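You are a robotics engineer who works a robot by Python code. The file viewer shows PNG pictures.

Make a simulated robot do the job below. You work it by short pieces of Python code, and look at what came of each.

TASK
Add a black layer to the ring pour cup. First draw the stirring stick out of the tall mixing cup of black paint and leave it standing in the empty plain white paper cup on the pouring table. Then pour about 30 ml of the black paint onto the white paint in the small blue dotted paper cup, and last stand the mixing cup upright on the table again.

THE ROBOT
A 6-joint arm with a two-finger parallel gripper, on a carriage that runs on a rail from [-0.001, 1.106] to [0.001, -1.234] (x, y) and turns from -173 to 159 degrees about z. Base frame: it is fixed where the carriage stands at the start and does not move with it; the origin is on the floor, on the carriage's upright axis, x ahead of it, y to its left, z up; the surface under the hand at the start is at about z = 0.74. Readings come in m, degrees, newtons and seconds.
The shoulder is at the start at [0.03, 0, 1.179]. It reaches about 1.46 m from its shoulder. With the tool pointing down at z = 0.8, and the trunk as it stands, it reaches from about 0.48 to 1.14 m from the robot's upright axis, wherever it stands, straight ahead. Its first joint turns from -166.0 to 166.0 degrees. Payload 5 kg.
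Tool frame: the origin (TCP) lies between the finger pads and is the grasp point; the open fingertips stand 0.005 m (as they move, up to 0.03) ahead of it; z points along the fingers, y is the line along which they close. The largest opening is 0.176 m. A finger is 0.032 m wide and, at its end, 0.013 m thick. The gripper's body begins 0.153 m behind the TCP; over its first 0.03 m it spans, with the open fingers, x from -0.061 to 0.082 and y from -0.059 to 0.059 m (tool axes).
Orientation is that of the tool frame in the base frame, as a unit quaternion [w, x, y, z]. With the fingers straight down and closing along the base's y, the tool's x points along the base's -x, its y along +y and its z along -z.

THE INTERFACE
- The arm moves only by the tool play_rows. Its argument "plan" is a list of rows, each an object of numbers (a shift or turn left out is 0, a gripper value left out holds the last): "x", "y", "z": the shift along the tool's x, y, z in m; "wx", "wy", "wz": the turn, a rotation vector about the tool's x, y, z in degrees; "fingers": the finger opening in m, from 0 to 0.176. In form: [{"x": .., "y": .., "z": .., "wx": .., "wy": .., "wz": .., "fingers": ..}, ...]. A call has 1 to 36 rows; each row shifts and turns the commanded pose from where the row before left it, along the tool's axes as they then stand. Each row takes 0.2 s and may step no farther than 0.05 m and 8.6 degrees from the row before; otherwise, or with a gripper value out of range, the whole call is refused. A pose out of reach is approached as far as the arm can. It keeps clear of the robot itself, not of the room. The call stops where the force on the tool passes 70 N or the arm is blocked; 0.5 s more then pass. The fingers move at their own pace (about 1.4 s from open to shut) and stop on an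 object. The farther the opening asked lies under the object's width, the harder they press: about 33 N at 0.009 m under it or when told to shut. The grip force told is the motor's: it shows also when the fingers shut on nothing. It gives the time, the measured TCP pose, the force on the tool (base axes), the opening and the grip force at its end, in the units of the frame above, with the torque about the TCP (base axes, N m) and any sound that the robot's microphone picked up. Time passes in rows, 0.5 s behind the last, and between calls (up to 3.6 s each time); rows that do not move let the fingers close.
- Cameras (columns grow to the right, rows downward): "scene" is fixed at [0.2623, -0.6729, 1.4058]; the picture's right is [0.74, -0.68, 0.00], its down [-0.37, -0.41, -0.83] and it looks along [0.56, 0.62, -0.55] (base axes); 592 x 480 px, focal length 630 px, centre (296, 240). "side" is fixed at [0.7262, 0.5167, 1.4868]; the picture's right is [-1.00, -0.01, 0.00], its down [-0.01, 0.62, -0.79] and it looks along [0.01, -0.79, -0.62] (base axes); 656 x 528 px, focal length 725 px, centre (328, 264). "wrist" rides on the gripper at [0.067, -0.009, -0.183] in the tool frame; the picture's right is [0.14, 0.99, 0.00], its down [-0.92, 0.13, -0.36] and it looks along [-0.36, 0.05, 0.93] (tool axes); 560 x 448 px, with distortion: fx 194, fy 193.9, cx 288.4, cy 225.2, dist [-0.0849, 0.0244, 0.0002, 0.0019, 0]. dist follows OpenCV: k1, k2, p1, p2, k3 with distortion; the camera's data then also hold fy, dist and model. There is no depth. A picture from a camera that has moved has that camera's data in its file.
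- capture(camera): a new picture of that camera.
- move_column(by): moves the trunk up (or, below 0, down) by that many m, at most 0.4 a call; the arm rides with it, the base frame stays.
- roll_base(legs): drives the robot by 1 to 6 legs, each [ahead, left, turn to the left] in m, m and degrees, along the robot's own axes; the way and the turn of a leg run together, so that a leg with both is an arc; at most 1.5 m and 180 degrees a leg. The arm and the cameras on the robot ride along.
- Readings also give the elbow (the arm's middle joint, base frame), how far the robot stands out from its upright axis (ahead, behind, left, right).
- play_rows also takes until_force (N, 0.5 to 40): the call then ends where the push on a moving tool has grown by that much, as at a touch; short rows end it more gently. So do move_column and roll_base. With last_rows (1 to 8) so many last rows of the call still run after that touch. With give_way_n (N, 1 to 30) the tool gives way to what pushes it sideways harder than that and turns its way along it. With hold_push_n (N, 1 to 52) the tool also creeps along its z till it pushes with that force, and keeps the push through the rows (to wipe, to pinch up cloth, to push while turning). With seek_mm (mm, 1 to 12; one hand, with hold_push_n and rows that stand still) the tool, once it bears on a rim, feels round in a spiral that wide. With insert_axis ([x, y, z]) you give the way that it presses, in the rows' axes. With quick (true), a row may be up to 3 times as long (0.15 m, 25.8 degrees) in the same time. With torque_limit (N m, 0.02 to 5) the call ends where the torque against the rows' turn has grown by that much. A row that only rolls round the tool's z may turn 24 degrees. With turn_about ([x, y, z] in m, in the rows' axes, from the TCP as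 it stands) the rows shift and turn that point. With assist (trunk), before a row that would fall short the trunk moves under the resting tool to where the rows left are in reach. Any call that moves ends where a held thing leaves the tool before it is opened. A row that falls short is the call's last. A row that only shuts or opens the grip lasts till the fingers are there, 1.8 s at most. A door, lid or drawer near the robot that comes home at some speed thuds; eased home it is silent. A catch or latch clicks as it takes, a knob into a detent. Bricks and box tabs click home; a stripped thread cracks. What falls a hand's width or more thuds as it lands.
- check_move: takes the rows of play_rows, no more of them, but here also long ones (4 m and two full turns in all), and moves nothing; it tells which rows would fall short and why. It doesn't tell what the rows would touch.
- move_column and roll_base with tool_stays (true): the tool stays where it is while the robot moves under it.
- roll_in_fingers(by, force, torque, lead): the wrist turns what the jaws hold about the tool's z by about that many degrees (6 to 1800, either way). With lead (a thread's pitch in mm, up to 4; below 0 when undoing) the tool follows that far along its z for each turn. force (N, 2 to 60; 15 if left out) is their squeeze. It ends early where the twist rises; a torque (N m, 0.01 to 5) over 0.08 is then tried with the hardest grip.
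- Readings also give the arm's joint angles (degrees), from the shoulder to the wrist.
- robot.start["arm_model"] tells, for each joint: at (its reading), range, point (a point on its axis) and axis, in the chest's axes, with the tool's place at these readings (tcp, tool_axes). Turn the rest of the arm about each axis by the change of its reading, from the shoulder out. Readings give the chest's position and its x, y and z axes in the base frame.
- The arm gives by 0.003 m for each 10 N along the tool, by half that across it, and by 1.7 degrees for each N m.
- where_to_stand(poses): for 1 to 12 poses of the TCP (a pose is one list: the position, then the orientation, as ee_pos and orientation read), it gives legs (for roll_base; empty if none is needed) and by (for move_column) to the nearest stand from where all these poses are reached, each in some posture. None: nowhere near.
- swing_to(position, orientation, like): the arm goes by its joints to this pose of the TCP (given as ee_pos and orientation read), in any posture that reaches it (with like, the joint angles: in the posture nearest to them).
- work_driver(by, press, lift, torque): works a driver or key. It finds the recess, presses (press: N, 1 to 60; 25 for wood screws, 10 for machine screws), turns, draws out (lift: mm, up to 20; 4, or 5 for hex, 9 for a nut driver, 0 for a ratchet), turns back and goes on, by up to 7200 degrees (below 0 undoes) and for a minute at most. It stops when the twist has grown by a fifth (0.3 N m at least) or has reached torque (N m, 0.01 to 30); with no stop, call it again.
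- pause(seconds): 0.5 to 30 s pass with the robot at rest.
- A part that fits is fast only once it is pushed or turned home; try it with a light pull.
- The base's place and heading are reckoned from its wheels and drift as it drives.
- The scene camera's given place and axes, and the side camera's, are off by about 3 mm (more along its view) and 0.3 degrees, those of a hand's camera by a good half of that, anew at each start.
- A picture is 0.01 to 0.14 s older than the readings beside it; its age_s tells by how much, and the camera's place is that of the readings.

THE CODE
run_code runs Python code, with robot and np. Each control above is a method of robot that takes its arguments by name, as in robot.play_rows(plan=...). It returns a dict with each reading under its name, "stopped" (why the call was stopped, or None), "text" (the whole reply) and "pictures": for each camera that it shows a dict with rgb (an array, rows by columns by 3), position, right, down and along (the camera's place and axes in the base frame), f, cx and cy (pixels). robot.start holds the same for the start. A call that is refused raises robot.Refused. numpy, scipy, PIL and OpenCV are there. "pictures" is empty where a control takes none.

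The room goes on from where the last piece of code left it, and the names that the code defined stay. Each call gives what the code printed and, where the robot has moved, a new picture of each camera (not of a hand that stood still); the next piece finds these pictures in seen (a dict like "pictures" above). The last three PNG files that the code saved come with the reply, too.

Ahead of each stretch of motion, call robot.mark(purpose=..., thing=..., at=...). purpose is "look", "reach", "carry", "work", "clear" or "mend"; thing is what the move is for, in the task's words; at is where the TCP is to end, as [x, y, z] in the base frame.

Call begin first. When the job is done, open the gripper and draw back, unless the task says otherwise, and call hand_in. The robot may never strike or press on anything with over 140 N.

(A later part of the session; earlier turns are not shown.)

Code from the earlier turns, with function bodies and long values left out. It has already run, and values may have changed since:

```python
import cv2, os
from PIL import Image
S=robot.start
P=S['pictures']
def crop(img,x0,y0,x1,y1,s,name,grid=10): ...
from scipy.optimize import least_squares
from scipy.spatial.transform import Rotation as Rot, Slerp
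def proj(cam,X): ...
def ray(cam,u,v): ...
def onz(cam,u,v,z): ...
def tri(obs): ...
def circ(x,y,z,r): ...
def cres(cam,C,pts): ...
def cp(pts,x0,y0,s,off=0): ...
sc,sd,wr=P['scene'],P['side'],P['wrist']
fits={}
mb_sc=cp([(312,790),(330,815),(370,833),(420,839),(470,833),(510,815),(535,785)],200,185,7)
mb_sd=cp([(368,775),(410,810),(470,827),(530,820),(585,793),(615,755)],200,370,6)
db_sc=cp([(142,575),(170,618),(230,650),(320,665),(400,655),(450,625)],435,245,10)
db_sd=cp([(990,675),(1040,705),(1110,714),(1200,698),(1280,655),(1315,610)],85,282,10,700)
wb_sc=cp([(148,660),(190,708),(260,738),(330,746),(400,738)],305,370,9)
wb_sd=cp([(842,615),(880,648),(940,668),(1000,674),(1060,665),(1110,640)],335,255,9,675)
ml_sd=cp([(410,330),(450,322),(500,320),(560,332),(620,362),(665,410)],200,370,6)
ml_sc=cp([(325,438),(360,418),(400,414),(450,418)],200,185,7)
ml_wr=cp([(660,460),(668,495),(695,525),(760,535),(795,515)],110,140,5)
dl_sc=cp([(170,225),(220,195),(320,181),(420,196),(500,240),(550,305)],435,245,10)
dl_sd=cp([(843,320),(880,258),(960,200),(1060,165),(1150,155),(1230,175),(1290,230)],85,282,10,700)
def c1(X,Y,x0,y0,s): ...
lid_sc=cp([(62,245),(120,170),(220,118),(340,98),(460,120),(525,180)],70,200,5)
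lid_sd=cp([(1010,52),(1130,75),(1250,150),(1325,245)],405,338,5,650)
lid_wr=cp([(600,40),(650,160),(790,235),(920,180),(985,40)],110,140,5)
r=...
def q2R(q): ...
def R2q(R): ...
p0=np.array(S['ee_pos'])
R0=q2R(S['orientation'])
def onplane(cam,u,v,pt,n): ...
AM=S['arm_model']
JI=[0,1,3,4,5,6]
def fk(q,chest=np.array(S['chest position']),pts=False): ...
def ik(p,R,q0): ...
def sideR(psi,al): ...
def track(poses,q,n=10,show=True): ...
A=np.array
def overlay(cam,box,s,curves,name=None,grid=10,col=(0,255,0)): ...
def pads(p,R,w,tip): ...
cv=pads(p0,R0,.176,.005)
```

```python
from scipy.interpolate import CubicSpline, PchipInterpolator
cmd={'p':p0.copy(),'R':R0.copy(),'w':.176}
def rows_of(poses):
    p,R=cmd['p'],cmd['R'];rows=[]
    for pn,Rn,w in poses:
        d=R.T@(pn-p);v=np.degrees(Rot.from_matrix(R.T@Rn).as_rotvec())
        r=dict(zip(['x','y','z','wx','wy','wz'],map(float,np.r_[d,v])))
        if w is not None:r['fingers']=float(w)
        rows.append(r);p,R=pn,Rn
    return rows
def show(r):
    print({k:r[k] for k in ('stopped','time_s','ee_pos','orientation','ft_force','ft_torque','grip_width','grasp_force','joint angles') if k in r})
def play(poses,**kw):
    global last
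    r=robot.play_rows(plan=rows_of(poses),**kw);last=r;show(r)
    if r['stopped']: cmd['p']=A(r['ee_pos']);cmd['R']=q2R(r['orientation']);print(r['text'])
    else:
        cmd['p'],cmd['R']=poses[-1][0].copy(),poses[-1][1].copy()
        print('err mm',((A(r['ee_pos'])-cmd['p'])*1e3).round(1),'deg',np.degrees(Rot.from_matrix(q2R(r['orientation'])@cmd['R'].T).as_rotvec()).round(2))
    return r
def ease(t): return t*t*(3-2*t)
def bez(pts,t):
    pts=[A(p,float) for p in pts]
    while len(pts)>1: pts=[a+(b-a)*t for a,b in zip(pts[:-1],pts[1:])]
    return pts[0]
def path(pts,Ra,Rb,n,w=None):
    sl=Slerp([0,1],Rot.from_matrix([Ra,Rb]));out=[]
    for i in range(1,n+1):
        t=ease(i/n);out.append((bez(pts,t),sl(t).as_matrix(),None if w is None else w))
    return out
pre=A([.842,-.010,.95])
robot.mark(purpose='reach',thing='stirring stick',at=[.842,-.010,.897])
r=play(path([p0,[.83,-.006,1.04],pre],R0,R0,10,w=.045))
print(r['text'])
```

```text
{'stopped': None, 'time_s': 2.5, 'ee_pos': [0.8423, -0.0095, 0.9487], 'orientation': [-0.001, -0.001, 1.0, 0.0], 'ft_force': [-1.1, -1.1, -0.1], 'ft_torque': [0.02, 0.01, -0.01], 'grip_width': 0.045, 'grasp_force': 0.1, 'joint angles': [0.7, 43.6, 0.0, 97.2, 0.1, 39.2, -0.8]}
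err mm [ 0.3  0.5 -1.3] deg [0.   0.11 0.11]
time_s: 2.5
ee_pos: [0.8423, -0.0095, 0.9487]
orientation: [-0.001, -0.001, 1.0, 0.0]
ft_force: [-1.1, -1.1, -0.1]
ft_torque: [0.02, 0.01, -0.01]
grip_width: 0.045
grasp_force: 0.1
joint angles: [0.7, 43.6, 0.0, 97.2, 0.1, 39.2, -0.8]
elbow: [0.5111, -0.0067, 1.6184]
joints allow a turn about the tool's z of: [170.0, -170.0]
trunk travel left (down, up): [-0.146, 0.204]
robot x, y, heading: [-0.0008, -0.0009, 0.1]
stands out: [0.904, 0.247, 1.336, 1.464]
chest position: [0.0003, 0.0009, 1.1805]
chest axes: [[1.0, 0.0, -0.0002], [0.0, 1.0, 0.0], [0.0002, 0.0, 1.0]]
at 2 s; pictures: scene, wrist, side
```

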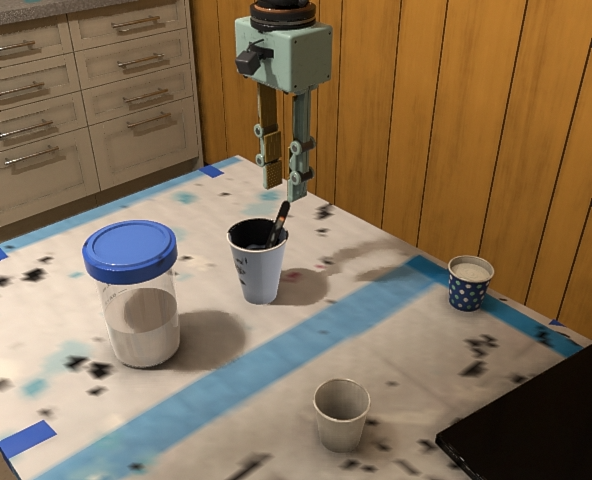

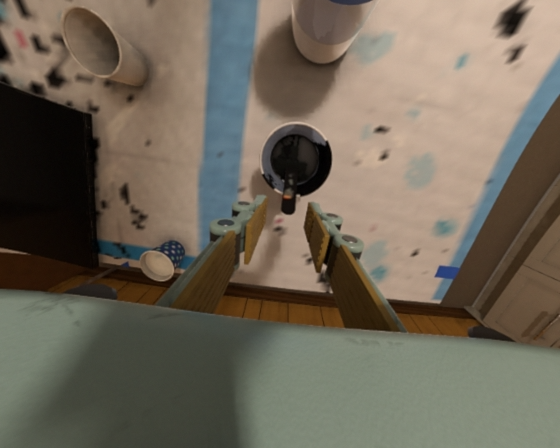

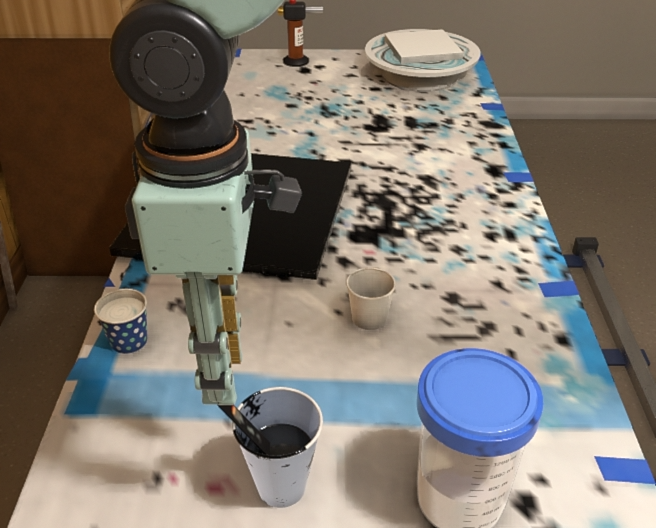

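```python
P1=dict(seen)
p1=A(last['ee_pos']);R1=q2R(last['orientation'])
tip=A([.8508,-.0098,.8967]);ax=A([.482,0,.876])
cv=pads(p1,R1,.045,.03)+[A([tip,tip-ax*.1]),circ(*fits['mix']),circ(.7878,-.0067,.805,.039)]
overlay(P1['scene'],(215,140,325,260),8,cv,'a.png')
a=overlay(P1['wrist'],(240,110,350,270),6,cv)
g=(255*(P1['wrist']['rgb']/255.)**.55).astype(np.uint8)
b=crop(g,240,110,350,270,6,None)
Image.fromarray(np.hstack([a,b])).save('b.png')
overlay(P1['side'],(180,320,330,470),6,cv,'c.png')
```

```text
at 2 s; pictures: a.png, b.png, c.png
```

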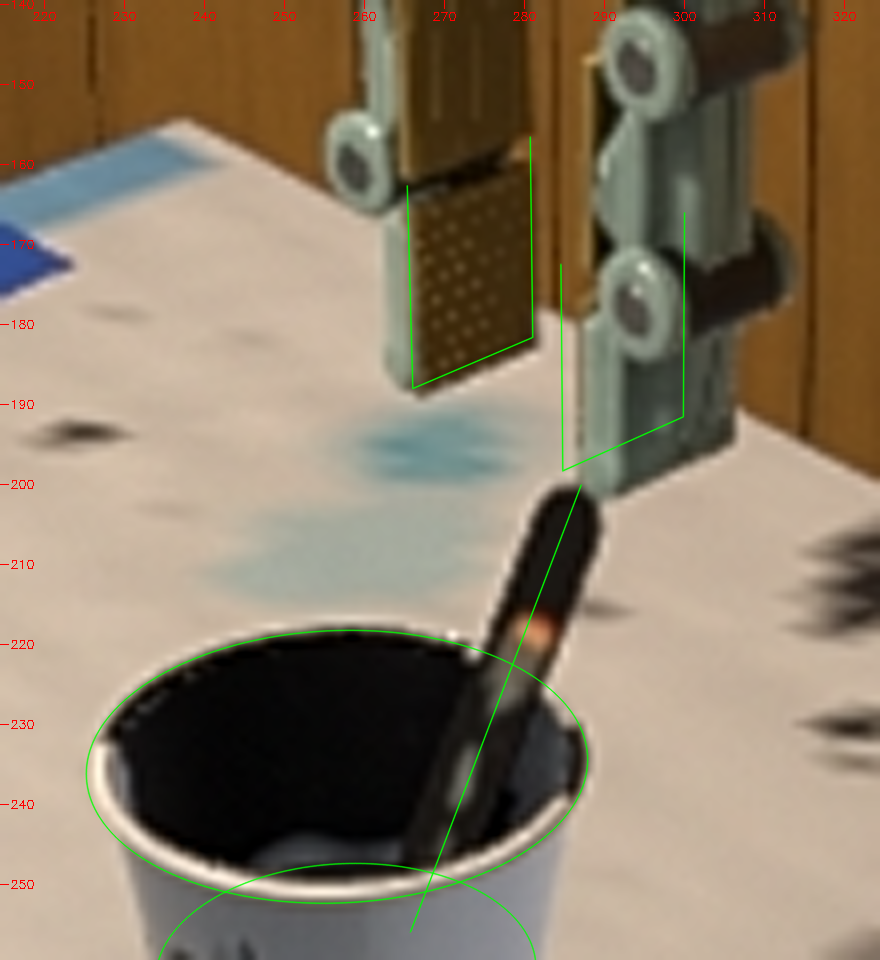

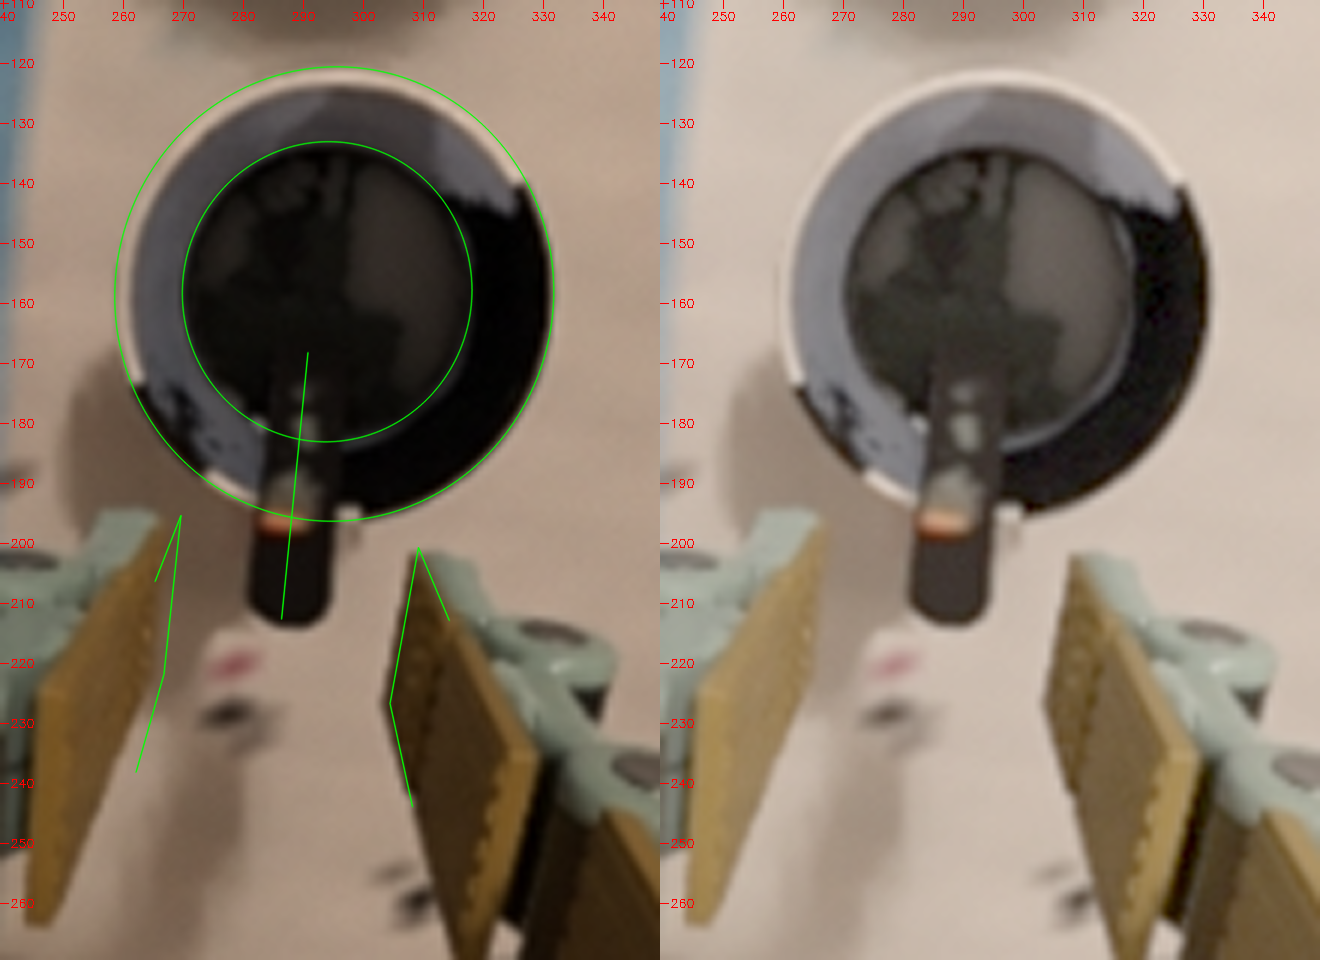

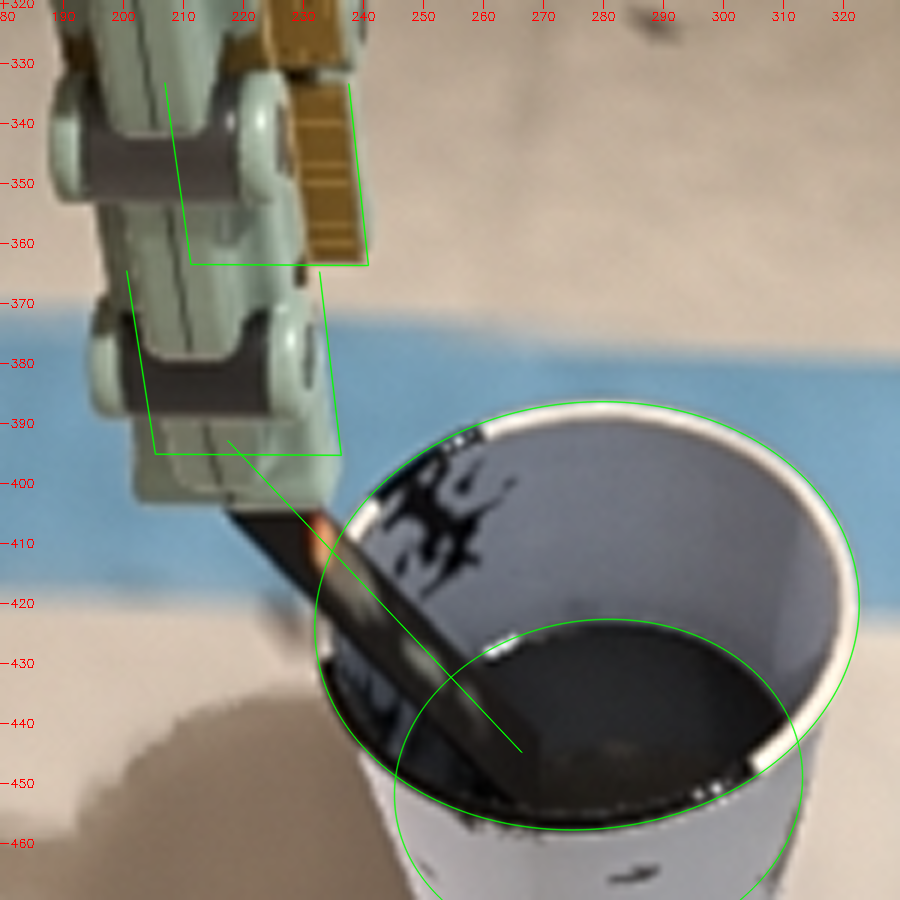

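```python
g=A([.843,-.0085,.897])
robot.mark(purpose='reach',thing='stirring stick',at=g.tolist())
ps=path([cmd['p'],g],R0,R0,5,w=.036)+[(g,R0,.013)]+[(g,R0,None)]*2
r=play(ps);print(r['text'])
```

```text
{'stopped': None, 'time_s': 4.8, 'ee_pos': [0.8418, -0.0077, 0.8953], 'orientation': [-0.001, -0.001, 1.0, 0.0], 'ft_force': [-0.5, -0.5, 0.4], 'ft_torque': [-0.02, 0.0, 0.0], 'grip_width': 0.0192, 'grasp_force': 19.1, 'joint angles': [0.6, 47.1, 0.0, 97.8, 0.1, 35.3, -0.7]}
err mm [-1.2  0.8 -1.7] deg [0.   0.11 0.11]
time_s: 4.8
ee_pos: [0.8418, -0.0077, 0.8953]
orientation: [-0.001, -0.001, 1.0, 0.0]
ft_force: [-0.5, -0.5, 0.4]
mean force: [0.11, -0.19, -0.38]
ft_torque: [-0.02, 0.0, 0.0]
grip_width: 0.0192
grasp_force: 19.1
joint angles: [0.6, 47.1, 0.0, 97.8, 0.1, 35.3, -0.7]
elbow: [0.5366, -0.0039, 1.5875]
joints allow a turn about the tool's z of: [170.0, -170.0]
trunk travel left (down, up): [-0.146, 0.204]
robot x, y, heading: [-0.0008, -0.0009, 0.1]
stands out: [0.905, 0.247, 1.336, 1.464]
chest position: [0.0001, 0.0009, 1.1805]
chest axes: [[1.0, 0.0, 0.0], [0.0, 1.0, 0.0], [0.0, 0.0, 1.0]]
at 5 s; pictures: scene, wrist, side
```

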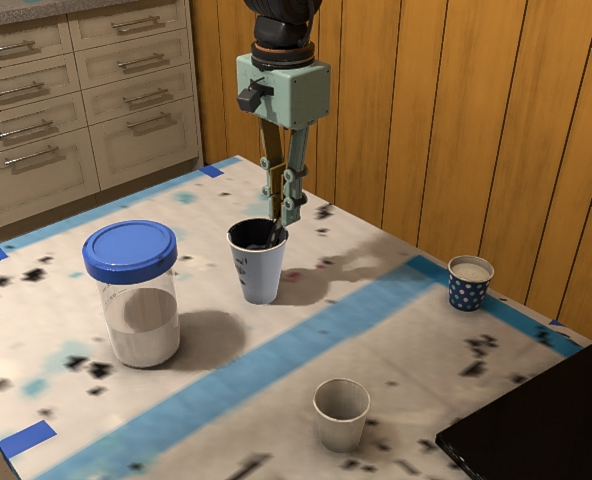

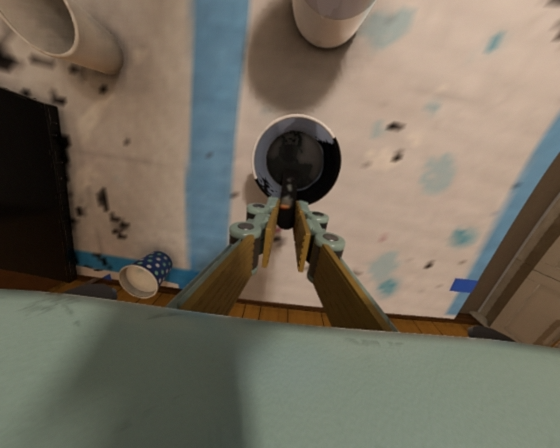

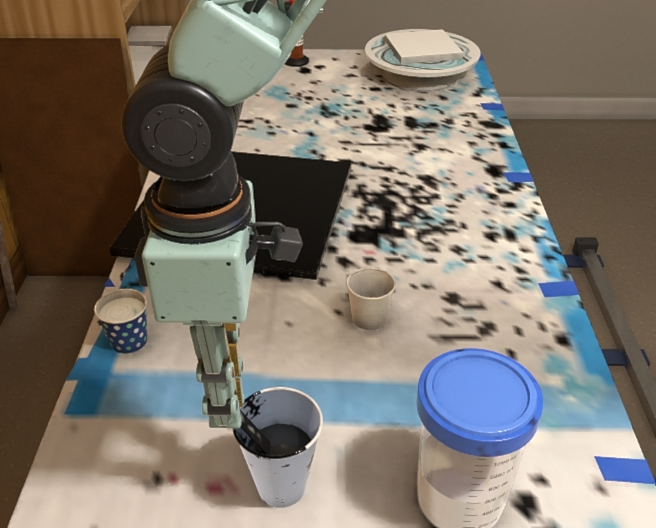

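```python
P2=dict(seen);pg=A(last['ee_pos'])
up=g+[.012,0,.145]
robot.mark(purpose='carry',thing='stirring stick',at=up.tolist())
r=play(path([g,g+[0,0,.07],up],R0,R0,10))
P3=dict(r['pictures']) if r['pictures'] else None
print(P3.keys() if P3 else None)
```

```text
{'stopped': None, 'time_s': 7.3, 'ee_pos': [0.8545, -0.009, 1.0426], 'orientation': [-0.002, -0.001, 1.0, 0.001], 'ft_force': [0.9, -0.6, -0.3], 'ft_torque': [0.04, 0.01, 0.03], 'grip_width': 0.0192, 'grasp_force': 19.1, 'joint angles': [0.6, 39.1, 0.0, 92.7, 0.0, 48.4, -0.7]}
err mm [-0.5 -0.5  0.6] deg [0.11 0.23 0.11]
None
at 7 s; pictures: scene, wrist, side
```

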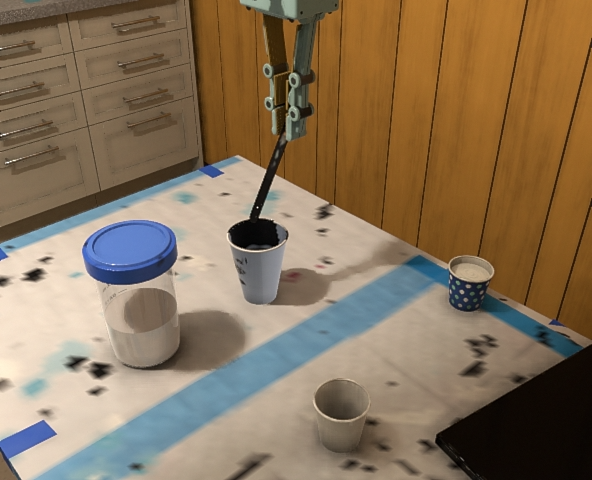

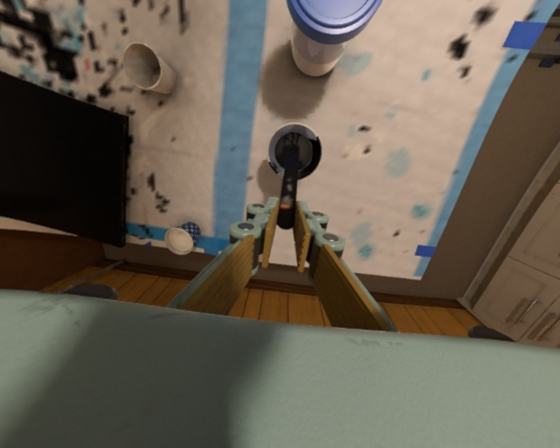

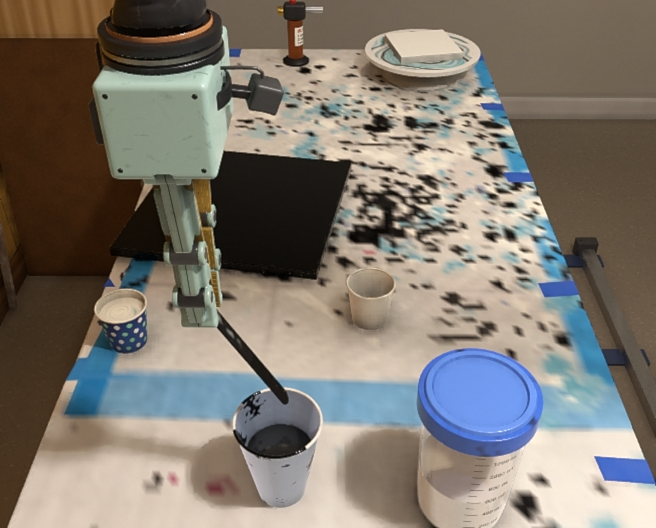

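```python
P3=dict(seen);p3=A(last['ee_pos']);R3=q2R(last['orientation'])
t3=tip+p3-pg+[0,.001,0]
cv=[A([t3,t3-ax*.178])]
overlay(P3['scene'],(215,120,325,260),7,cv,'a.png')
overlay(P3['side'],(200,300,330,470),6,cv,'b.png')
```

```text
at 7 s; pictures: a.png, b.png
```

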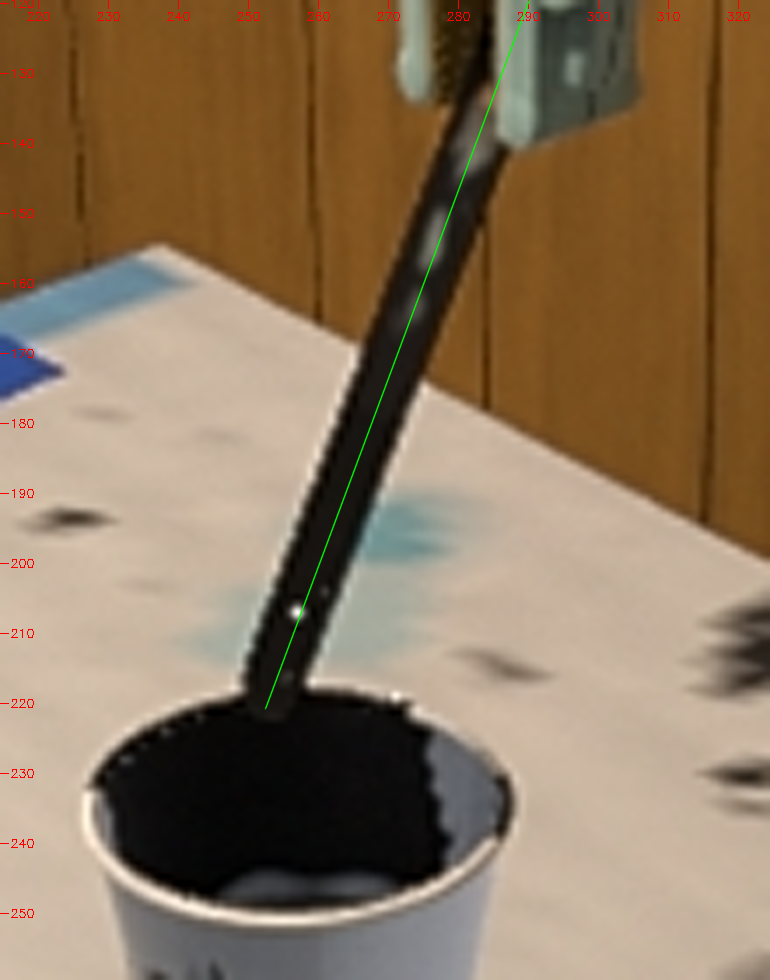

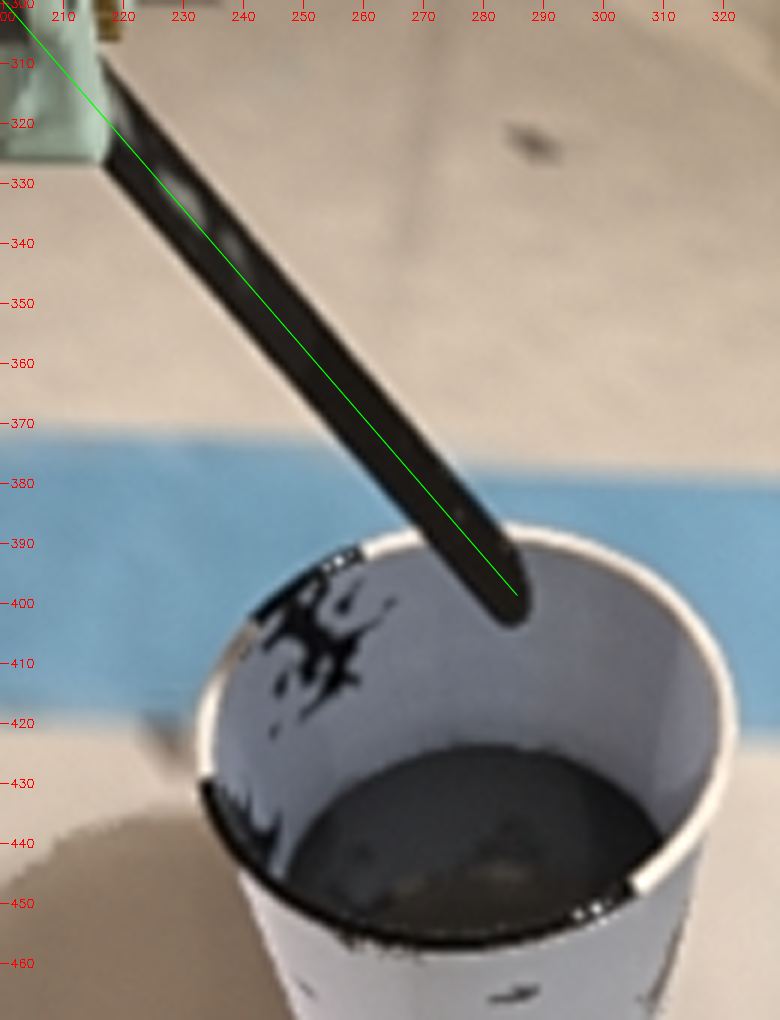

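```python
E,res=tri([(sc,252.3,222.5),(sd,286.8,401.5)]);print(E,res,np.linalg.norm(E-t3),np.degrees(np.arctan2((t3-E)[0],(t3-E)[2])),'floor',E[2]-(p3-pg)[2])
e_t=R3.T@(E-p3);t_t=R3.T@(t3-p3);print(e_t)
Rw=Rot.from_euler('y',7,degrees=True).as_matrix()@R0
d=Rw@(t_t-e_t);print('lean',np.degrees(np.arctan2(d[0],d[2])))
pw=A([.668,-.308,.83])-Rw@e_t
pw2=A([.6525,-.308,.740])-Rw@e_t
print(pw,pw2)
robot.mark(purpose='carry',thing='stirring stick',at=pw2.round(4).tolist())
r=play(path([cmd['p'],[pw[0]+.02,pw[1]+.05,1.045],pw],R0,Rw,13))
```

```text
[ 0.77708046 -0.0090976   0.88541493] [array([-0.1,  0. ]), array([-0.1, -0. ])] 0.18060611313335062 28.587787642631984 floor 0.7381149261834006
[ 0.07679054 -0.00025807  0.15749314]
lean 35.35780503759904
[ 0.76341174 -0.30774193  0.9769608 ] [ 0.74791174 -0.30774193  0.8869608 ]
{'stopped': None, 'time_s': 10.3, 'ee_pos': [0.7604, -0.3072, 0.976], 'orientation': [-0.059, 0.0, 0.998, 0.0], 'ft_force': [0.5, -0.3, 0.1], 'ft_torque': [0.02, 0.02, 0.0], 'grip_width': 0.0192, 'grasp_force': 18.7, 'joint angles': [21.8, 43.3, 0.0, 94.0, -3.3, 49.1, -19.5]}
err mm [-3.   0.5 -1. ] deg [ 0.   -0.23  0.  ]
at 10 s; pictures: scene, wrist, side
```

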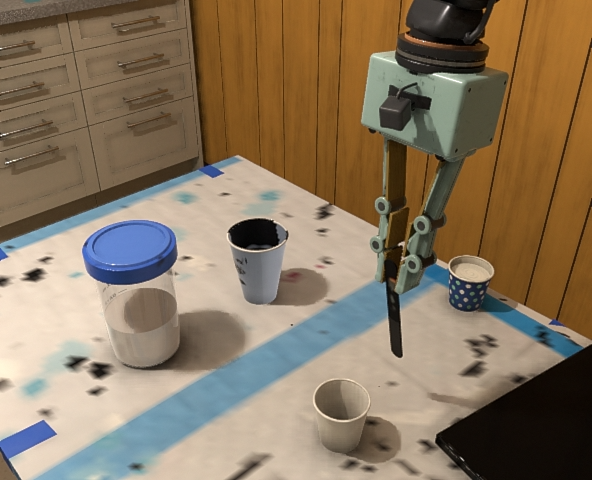

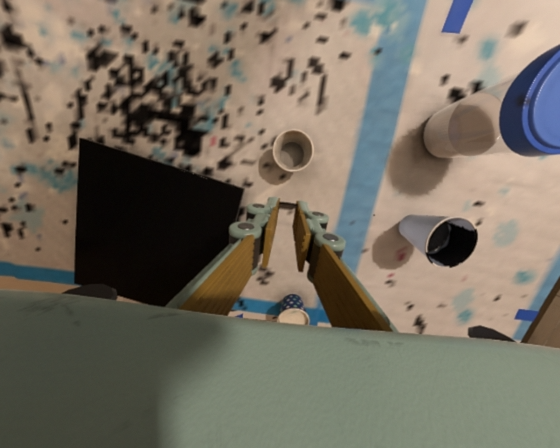

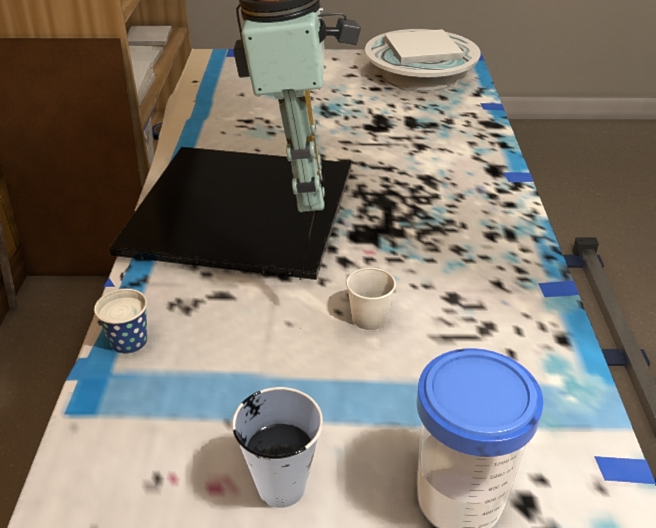

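```python
P4=dict(seen)
def cap():
    o={}
    for c in('scene','side','wrist'):
        r=robot.capture(camera=c);o[c]=r['pictures'][c]
    print(r.get('time_s'),r.get('ee_pos'),r.get('grip_width'))
    return o
def gam(cam,g=.5):
    c=dict(cam);c['rgb']=(255*(cam['rgb']/255.)**g).astype(np.uint8);return c
P5=cap()
Image.fromarray(np.hstack([crop(Q['scene']['rgb'],355,220,445,370,7,None) for Q in(P4,P5)])).save('a.png')
Image.fromarray(np.hstack([crop(gam(Q['side'])['rgb'],270,160,360,310,7,None) for Q in(P4,P5)])).save('b.png')
Image.fromarray(np.hstack([crop(gam(Q['wrist'],.7)['rgb'],245,120,335,260,7,None) for Q in(P4,P5)])).save('c.png')
```

```text
None None None
at 10 s; pictures: a.png, b.png, c.png
```

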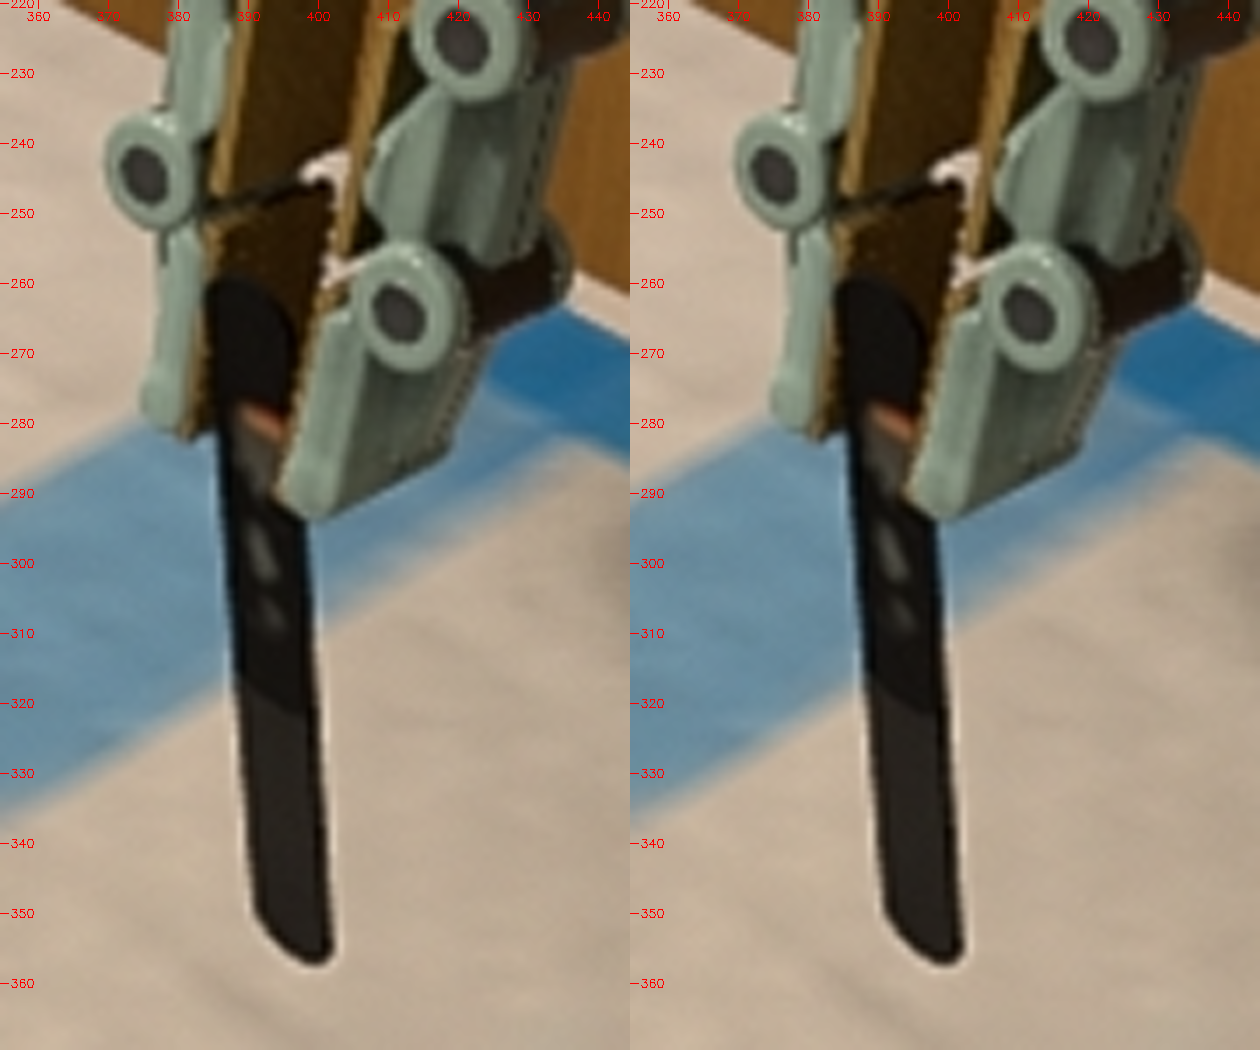

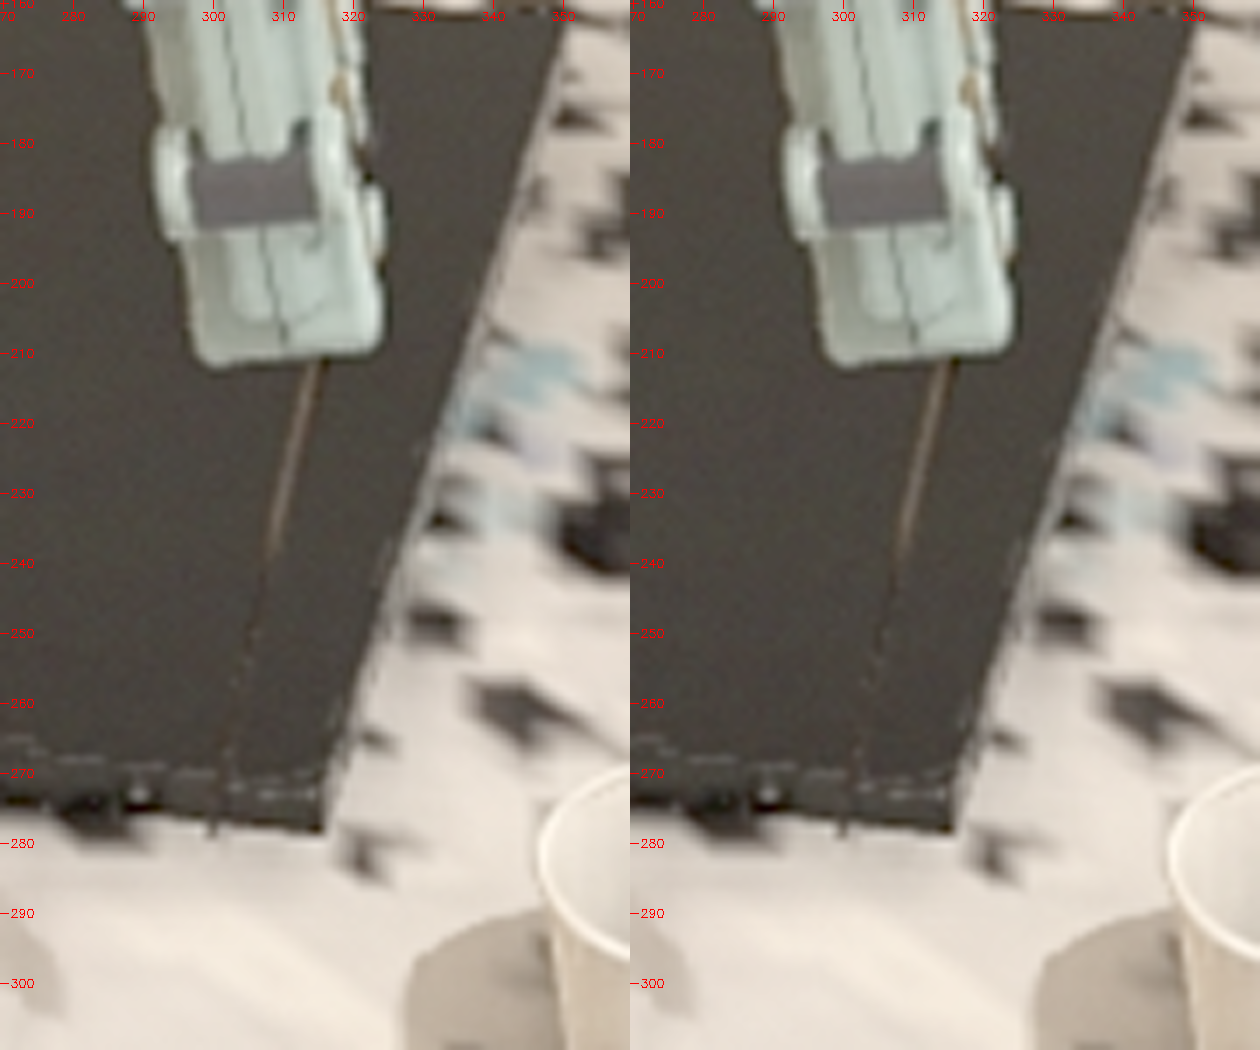

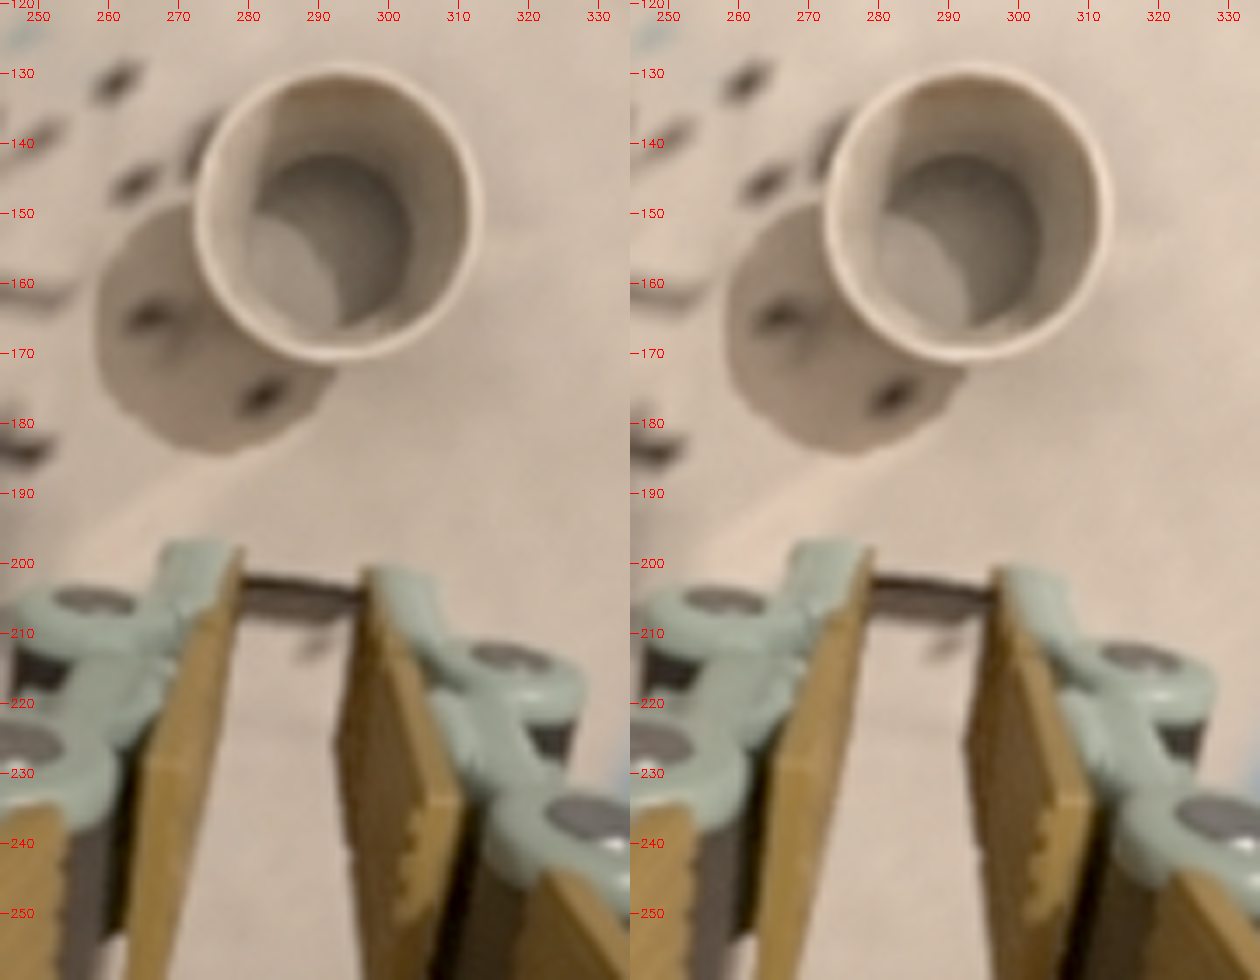

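```python
p4=A(last['ee_pos']);R4=q2R(last['orientation'])
E4,res=tri([(sc,*c1(300,958,355,220,7)),(sd,*c1(212,836,270,160,7))]);print(E4,res)
M4,res=tri([(sc,*c1(274,697,355,220,7)),(sd,*c1(277,520,270,160,7))]);print(M4,res)
T4=onplane(sc,*c1(245,280,355,220,7),E4,A([0,1,0]));print(T4,np.linalg.norm(T4-E4))
O4=onplane(sc,*c1(258,418,355,220,7),E4,A([0,1,0]));print(O4)
d=T4-E4;print('lean',np.degrees(np.arctan2(d[0],d[2])))
print('tool: end',R4.T@(E4-p4),'top',R4.T@(T4-p4),'orange',R4.T@(O4-p4))
print('before: end',e_t,'top',t_t,'orange',R0.T@(A([.8357,-.0095,.8686])-pg))
a=crop(P3['scene']['rgb'],260,290,440,440,4,None);b=crop(P5['scene']['rgb'],260,290,440,440,4,None)
Image.fromarray(np.hstack([a,b])).save('a.png')
```

```text
[ 0.77764789 -0.30969661  0.81117055] [array([-0.8,  0.5]), array([-0.6, -0.4])]
[ 0.76062851 -0.31183955  0.88952485] [array([ 1. , -0.7]), array([0.9, 0.7])]
[ 0.74094517 -0.30969661  0.98779836] 0.1804008679115953
[ 0.74833269 -0.30969661  0.95573696]
lean -11.738831441035089
tool: end [-0.03654873 -0.00249661  0.16164909] top [ 0.02070945 -0.00249661 -0.00942392] orange [ 0.00959577 -0.00249661  0.02154372]
before: end [ 0.07679054 -0.00025807  0.15749314] top [-0.00899211 -0.00111515 -0.0014382 ] orange [ 0.0061 -0.0018  0.0267]
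at 10 s; pictures: a.png
```

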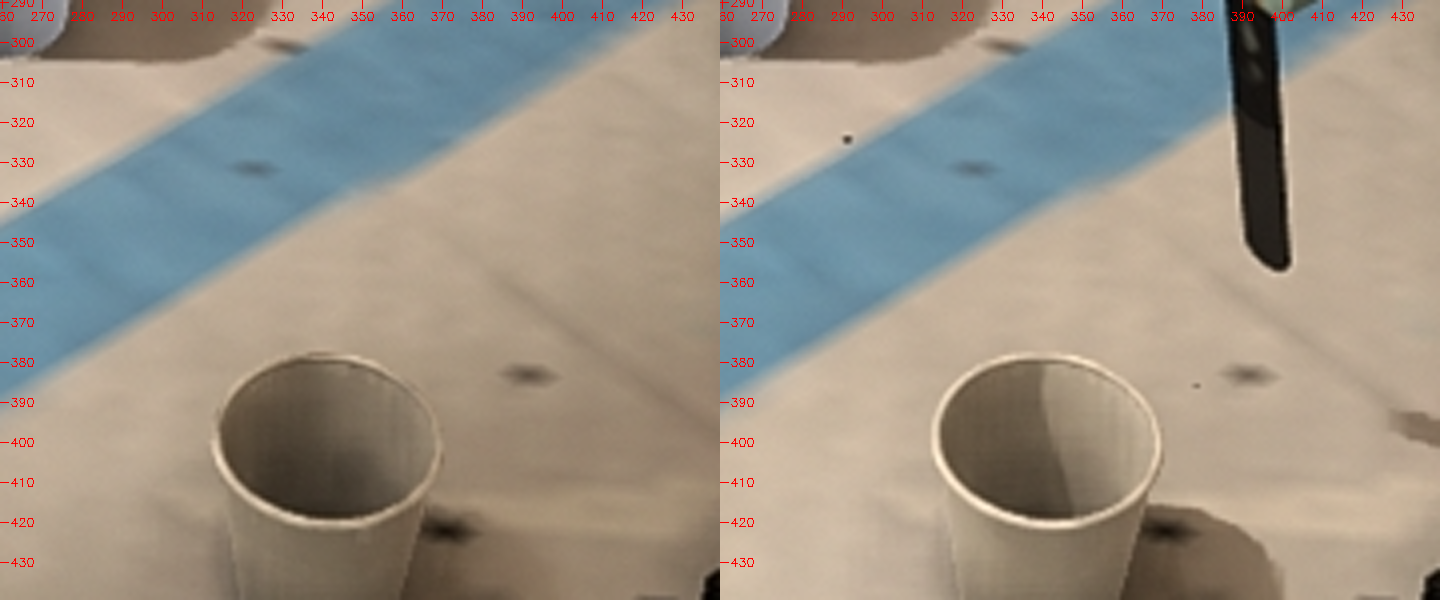

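```python
e_t=R4.T@(E4-p4)
pw=A([.688,-.308,.828])-Rw@e_t
robot.mark(purpose='mend',thing='stirring stick',at=pw.round(4).tolist())
r=play(path([cmd['p'],cmd['p']+[-.03,0,.025],pw],Rw,Rw,7))
```

```text
{'stopped': None, 'time_s': 12.0, 'ee_pos': [0.6696, -0.3045, 0.9931], 'orientation': [-0.059, -0.001, 0.998, 0.001], 'ft_force': [0.1, 0.2, 0.3], 'ft_torque': [0.01, -0.03, 0.03], 'grip_width': 0.0192, 'grasp_force': 19.0, 'joint angles': [24.2, 36.9, 0.0, 106.1, -3.9, 43.5, -21.3]}
err mm [-1.8  1.   0.2] deg [ 0.12 -0.23  0.11]
at 12 s; pictures: scene, wrist, side
```

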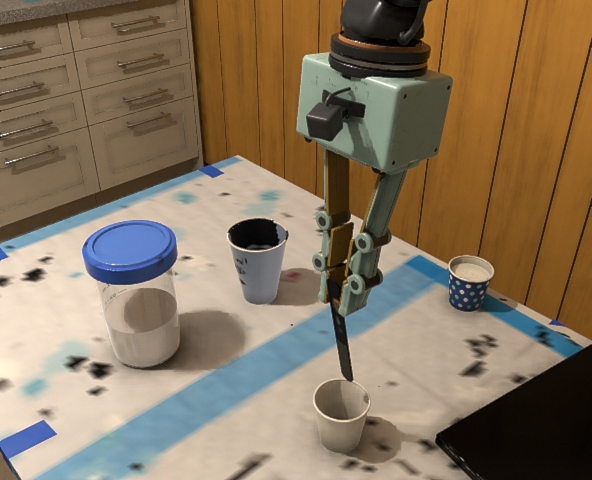

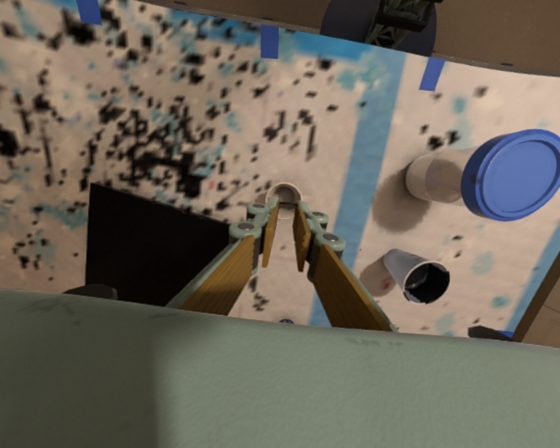

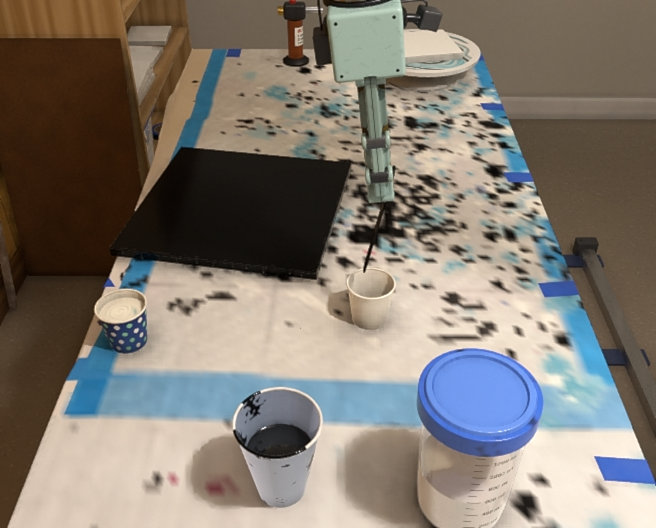

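```python
P6=dict(seen);p6=A(last['ee_pos']);R6=q2R(last['orientation'])
t_t=R4.T@(T4-p4)
cv=[A([p6+R6@t_t,p6+R6@e_t]),circ(*fits['wh']),circ(.6725,-.308,.738,.025)]
a=overlay(P6['scene'],(300,270,390,460),5,cv)
b=overlay(P6['side'],(330,150,420,340),5,cv)
Image.fromarray(np.hstack([a,b])).save('a.png')
a=overlay(gam(P4['wrist'],.7),(255,120,325,190),9,cv[1:])
b=overlay(gam(P6['wrist'],.7),(255,170,325,240),9,[])
Image.fromarray(np.hstack([a,b])).save('b.png')
print(p6+R6@e_t)
```

```text
[ 0.68685222 -0.30661556  0.82826567]
at 12 s; pictures: a.png, b.png
```

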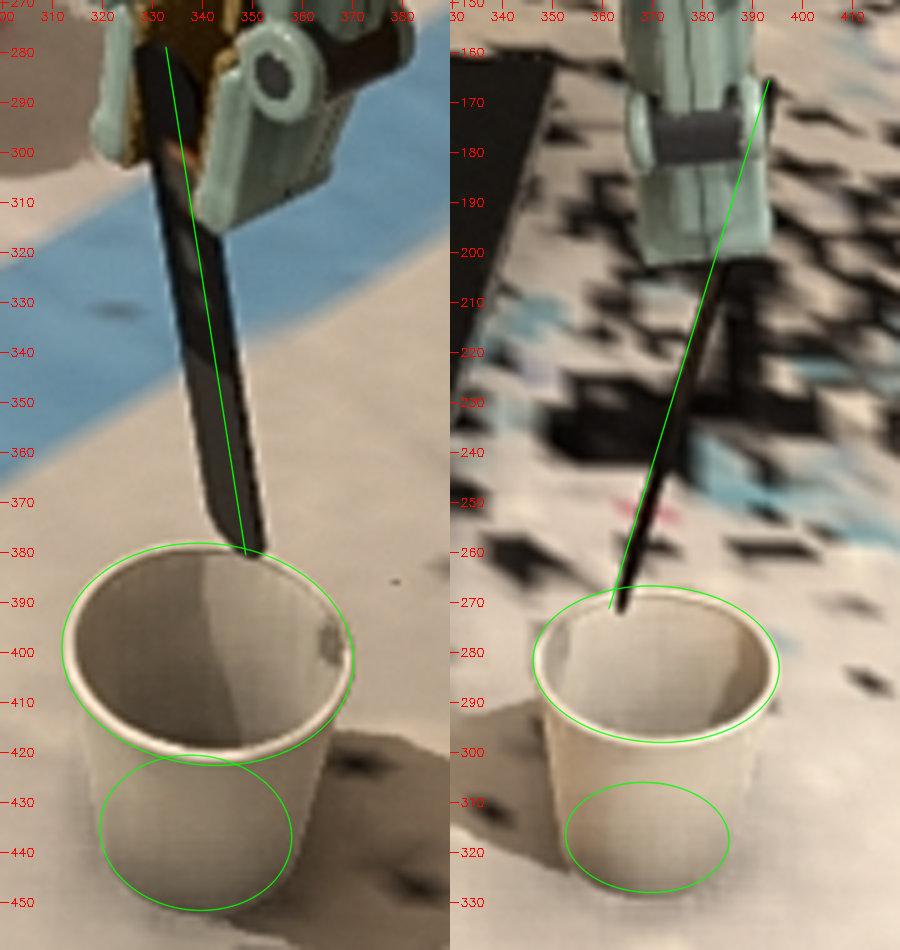

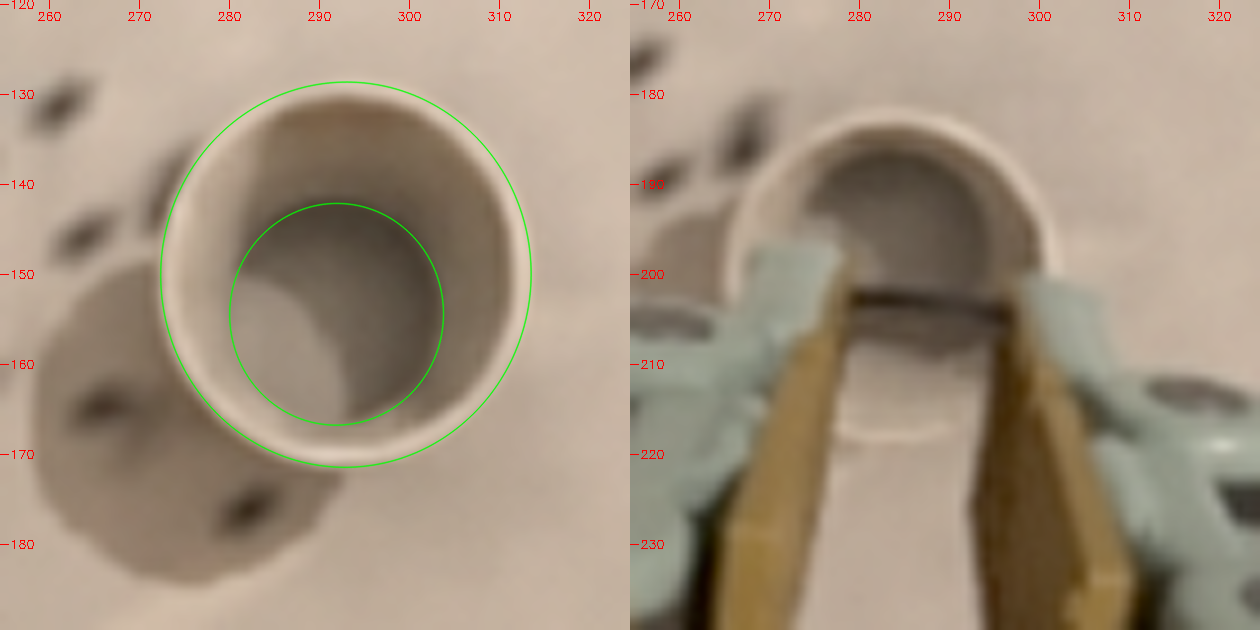

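```python
E6,res=tri([(sc,347.8,380.3),(sd,364.2,271.5)]);print(E6,res)
e_t=R6.T@(E6-p6);t_t=t_t+A([.002,.0015,0])
Ef=A([.6925,-.308,.7415]);E0=cmd['p']+Rw@e_t
ps=[];n=14
for i in range(1,n+1):
    s=ease(min(1,i/10));a=ease(np.clip((i-3)/(n-3),0,1))
    R=Rot.from_euler('y',7-23.3*a,degrees=True).as_matrix()@R0
    ps.append((E0+(Ef-E0)*s-R@e_t,R,None))
print(robot.check_move(plan=rows_of(ps))['text'])
robot.mark(purpose='carry',thing='stirring stick',at=ps[-1][0].round(4).tolist())
r=play(ps)
```

```text
[ 0.68409028 -0.30579768  0.82986753] [array([-0.7,  0.4]), array([-0.6, -0.3])]
every row is in reach
{'stopped': None, 'time_s': 15.7, 'ee_pos': [0.6146, -0.3054, 0.8857], 'orientation': [0.14, -0.002, 0.99, 0.002], 'ft_force': [0.4, 0.5, 0.9], 'ft_torque': [-0.02, -0.01, -0.03], 'grip_width': 0.0192, 'grasp_force': 19.2, 'joint angles': [32.0, 38.9, 0.0, 129.7, 103.9, 9.0, -135.3]}
err mm [-0.6  0.9 -0.3] deg [0.19 0.2  0.26]
at 16 s; pictures: scene, wrist, side
```

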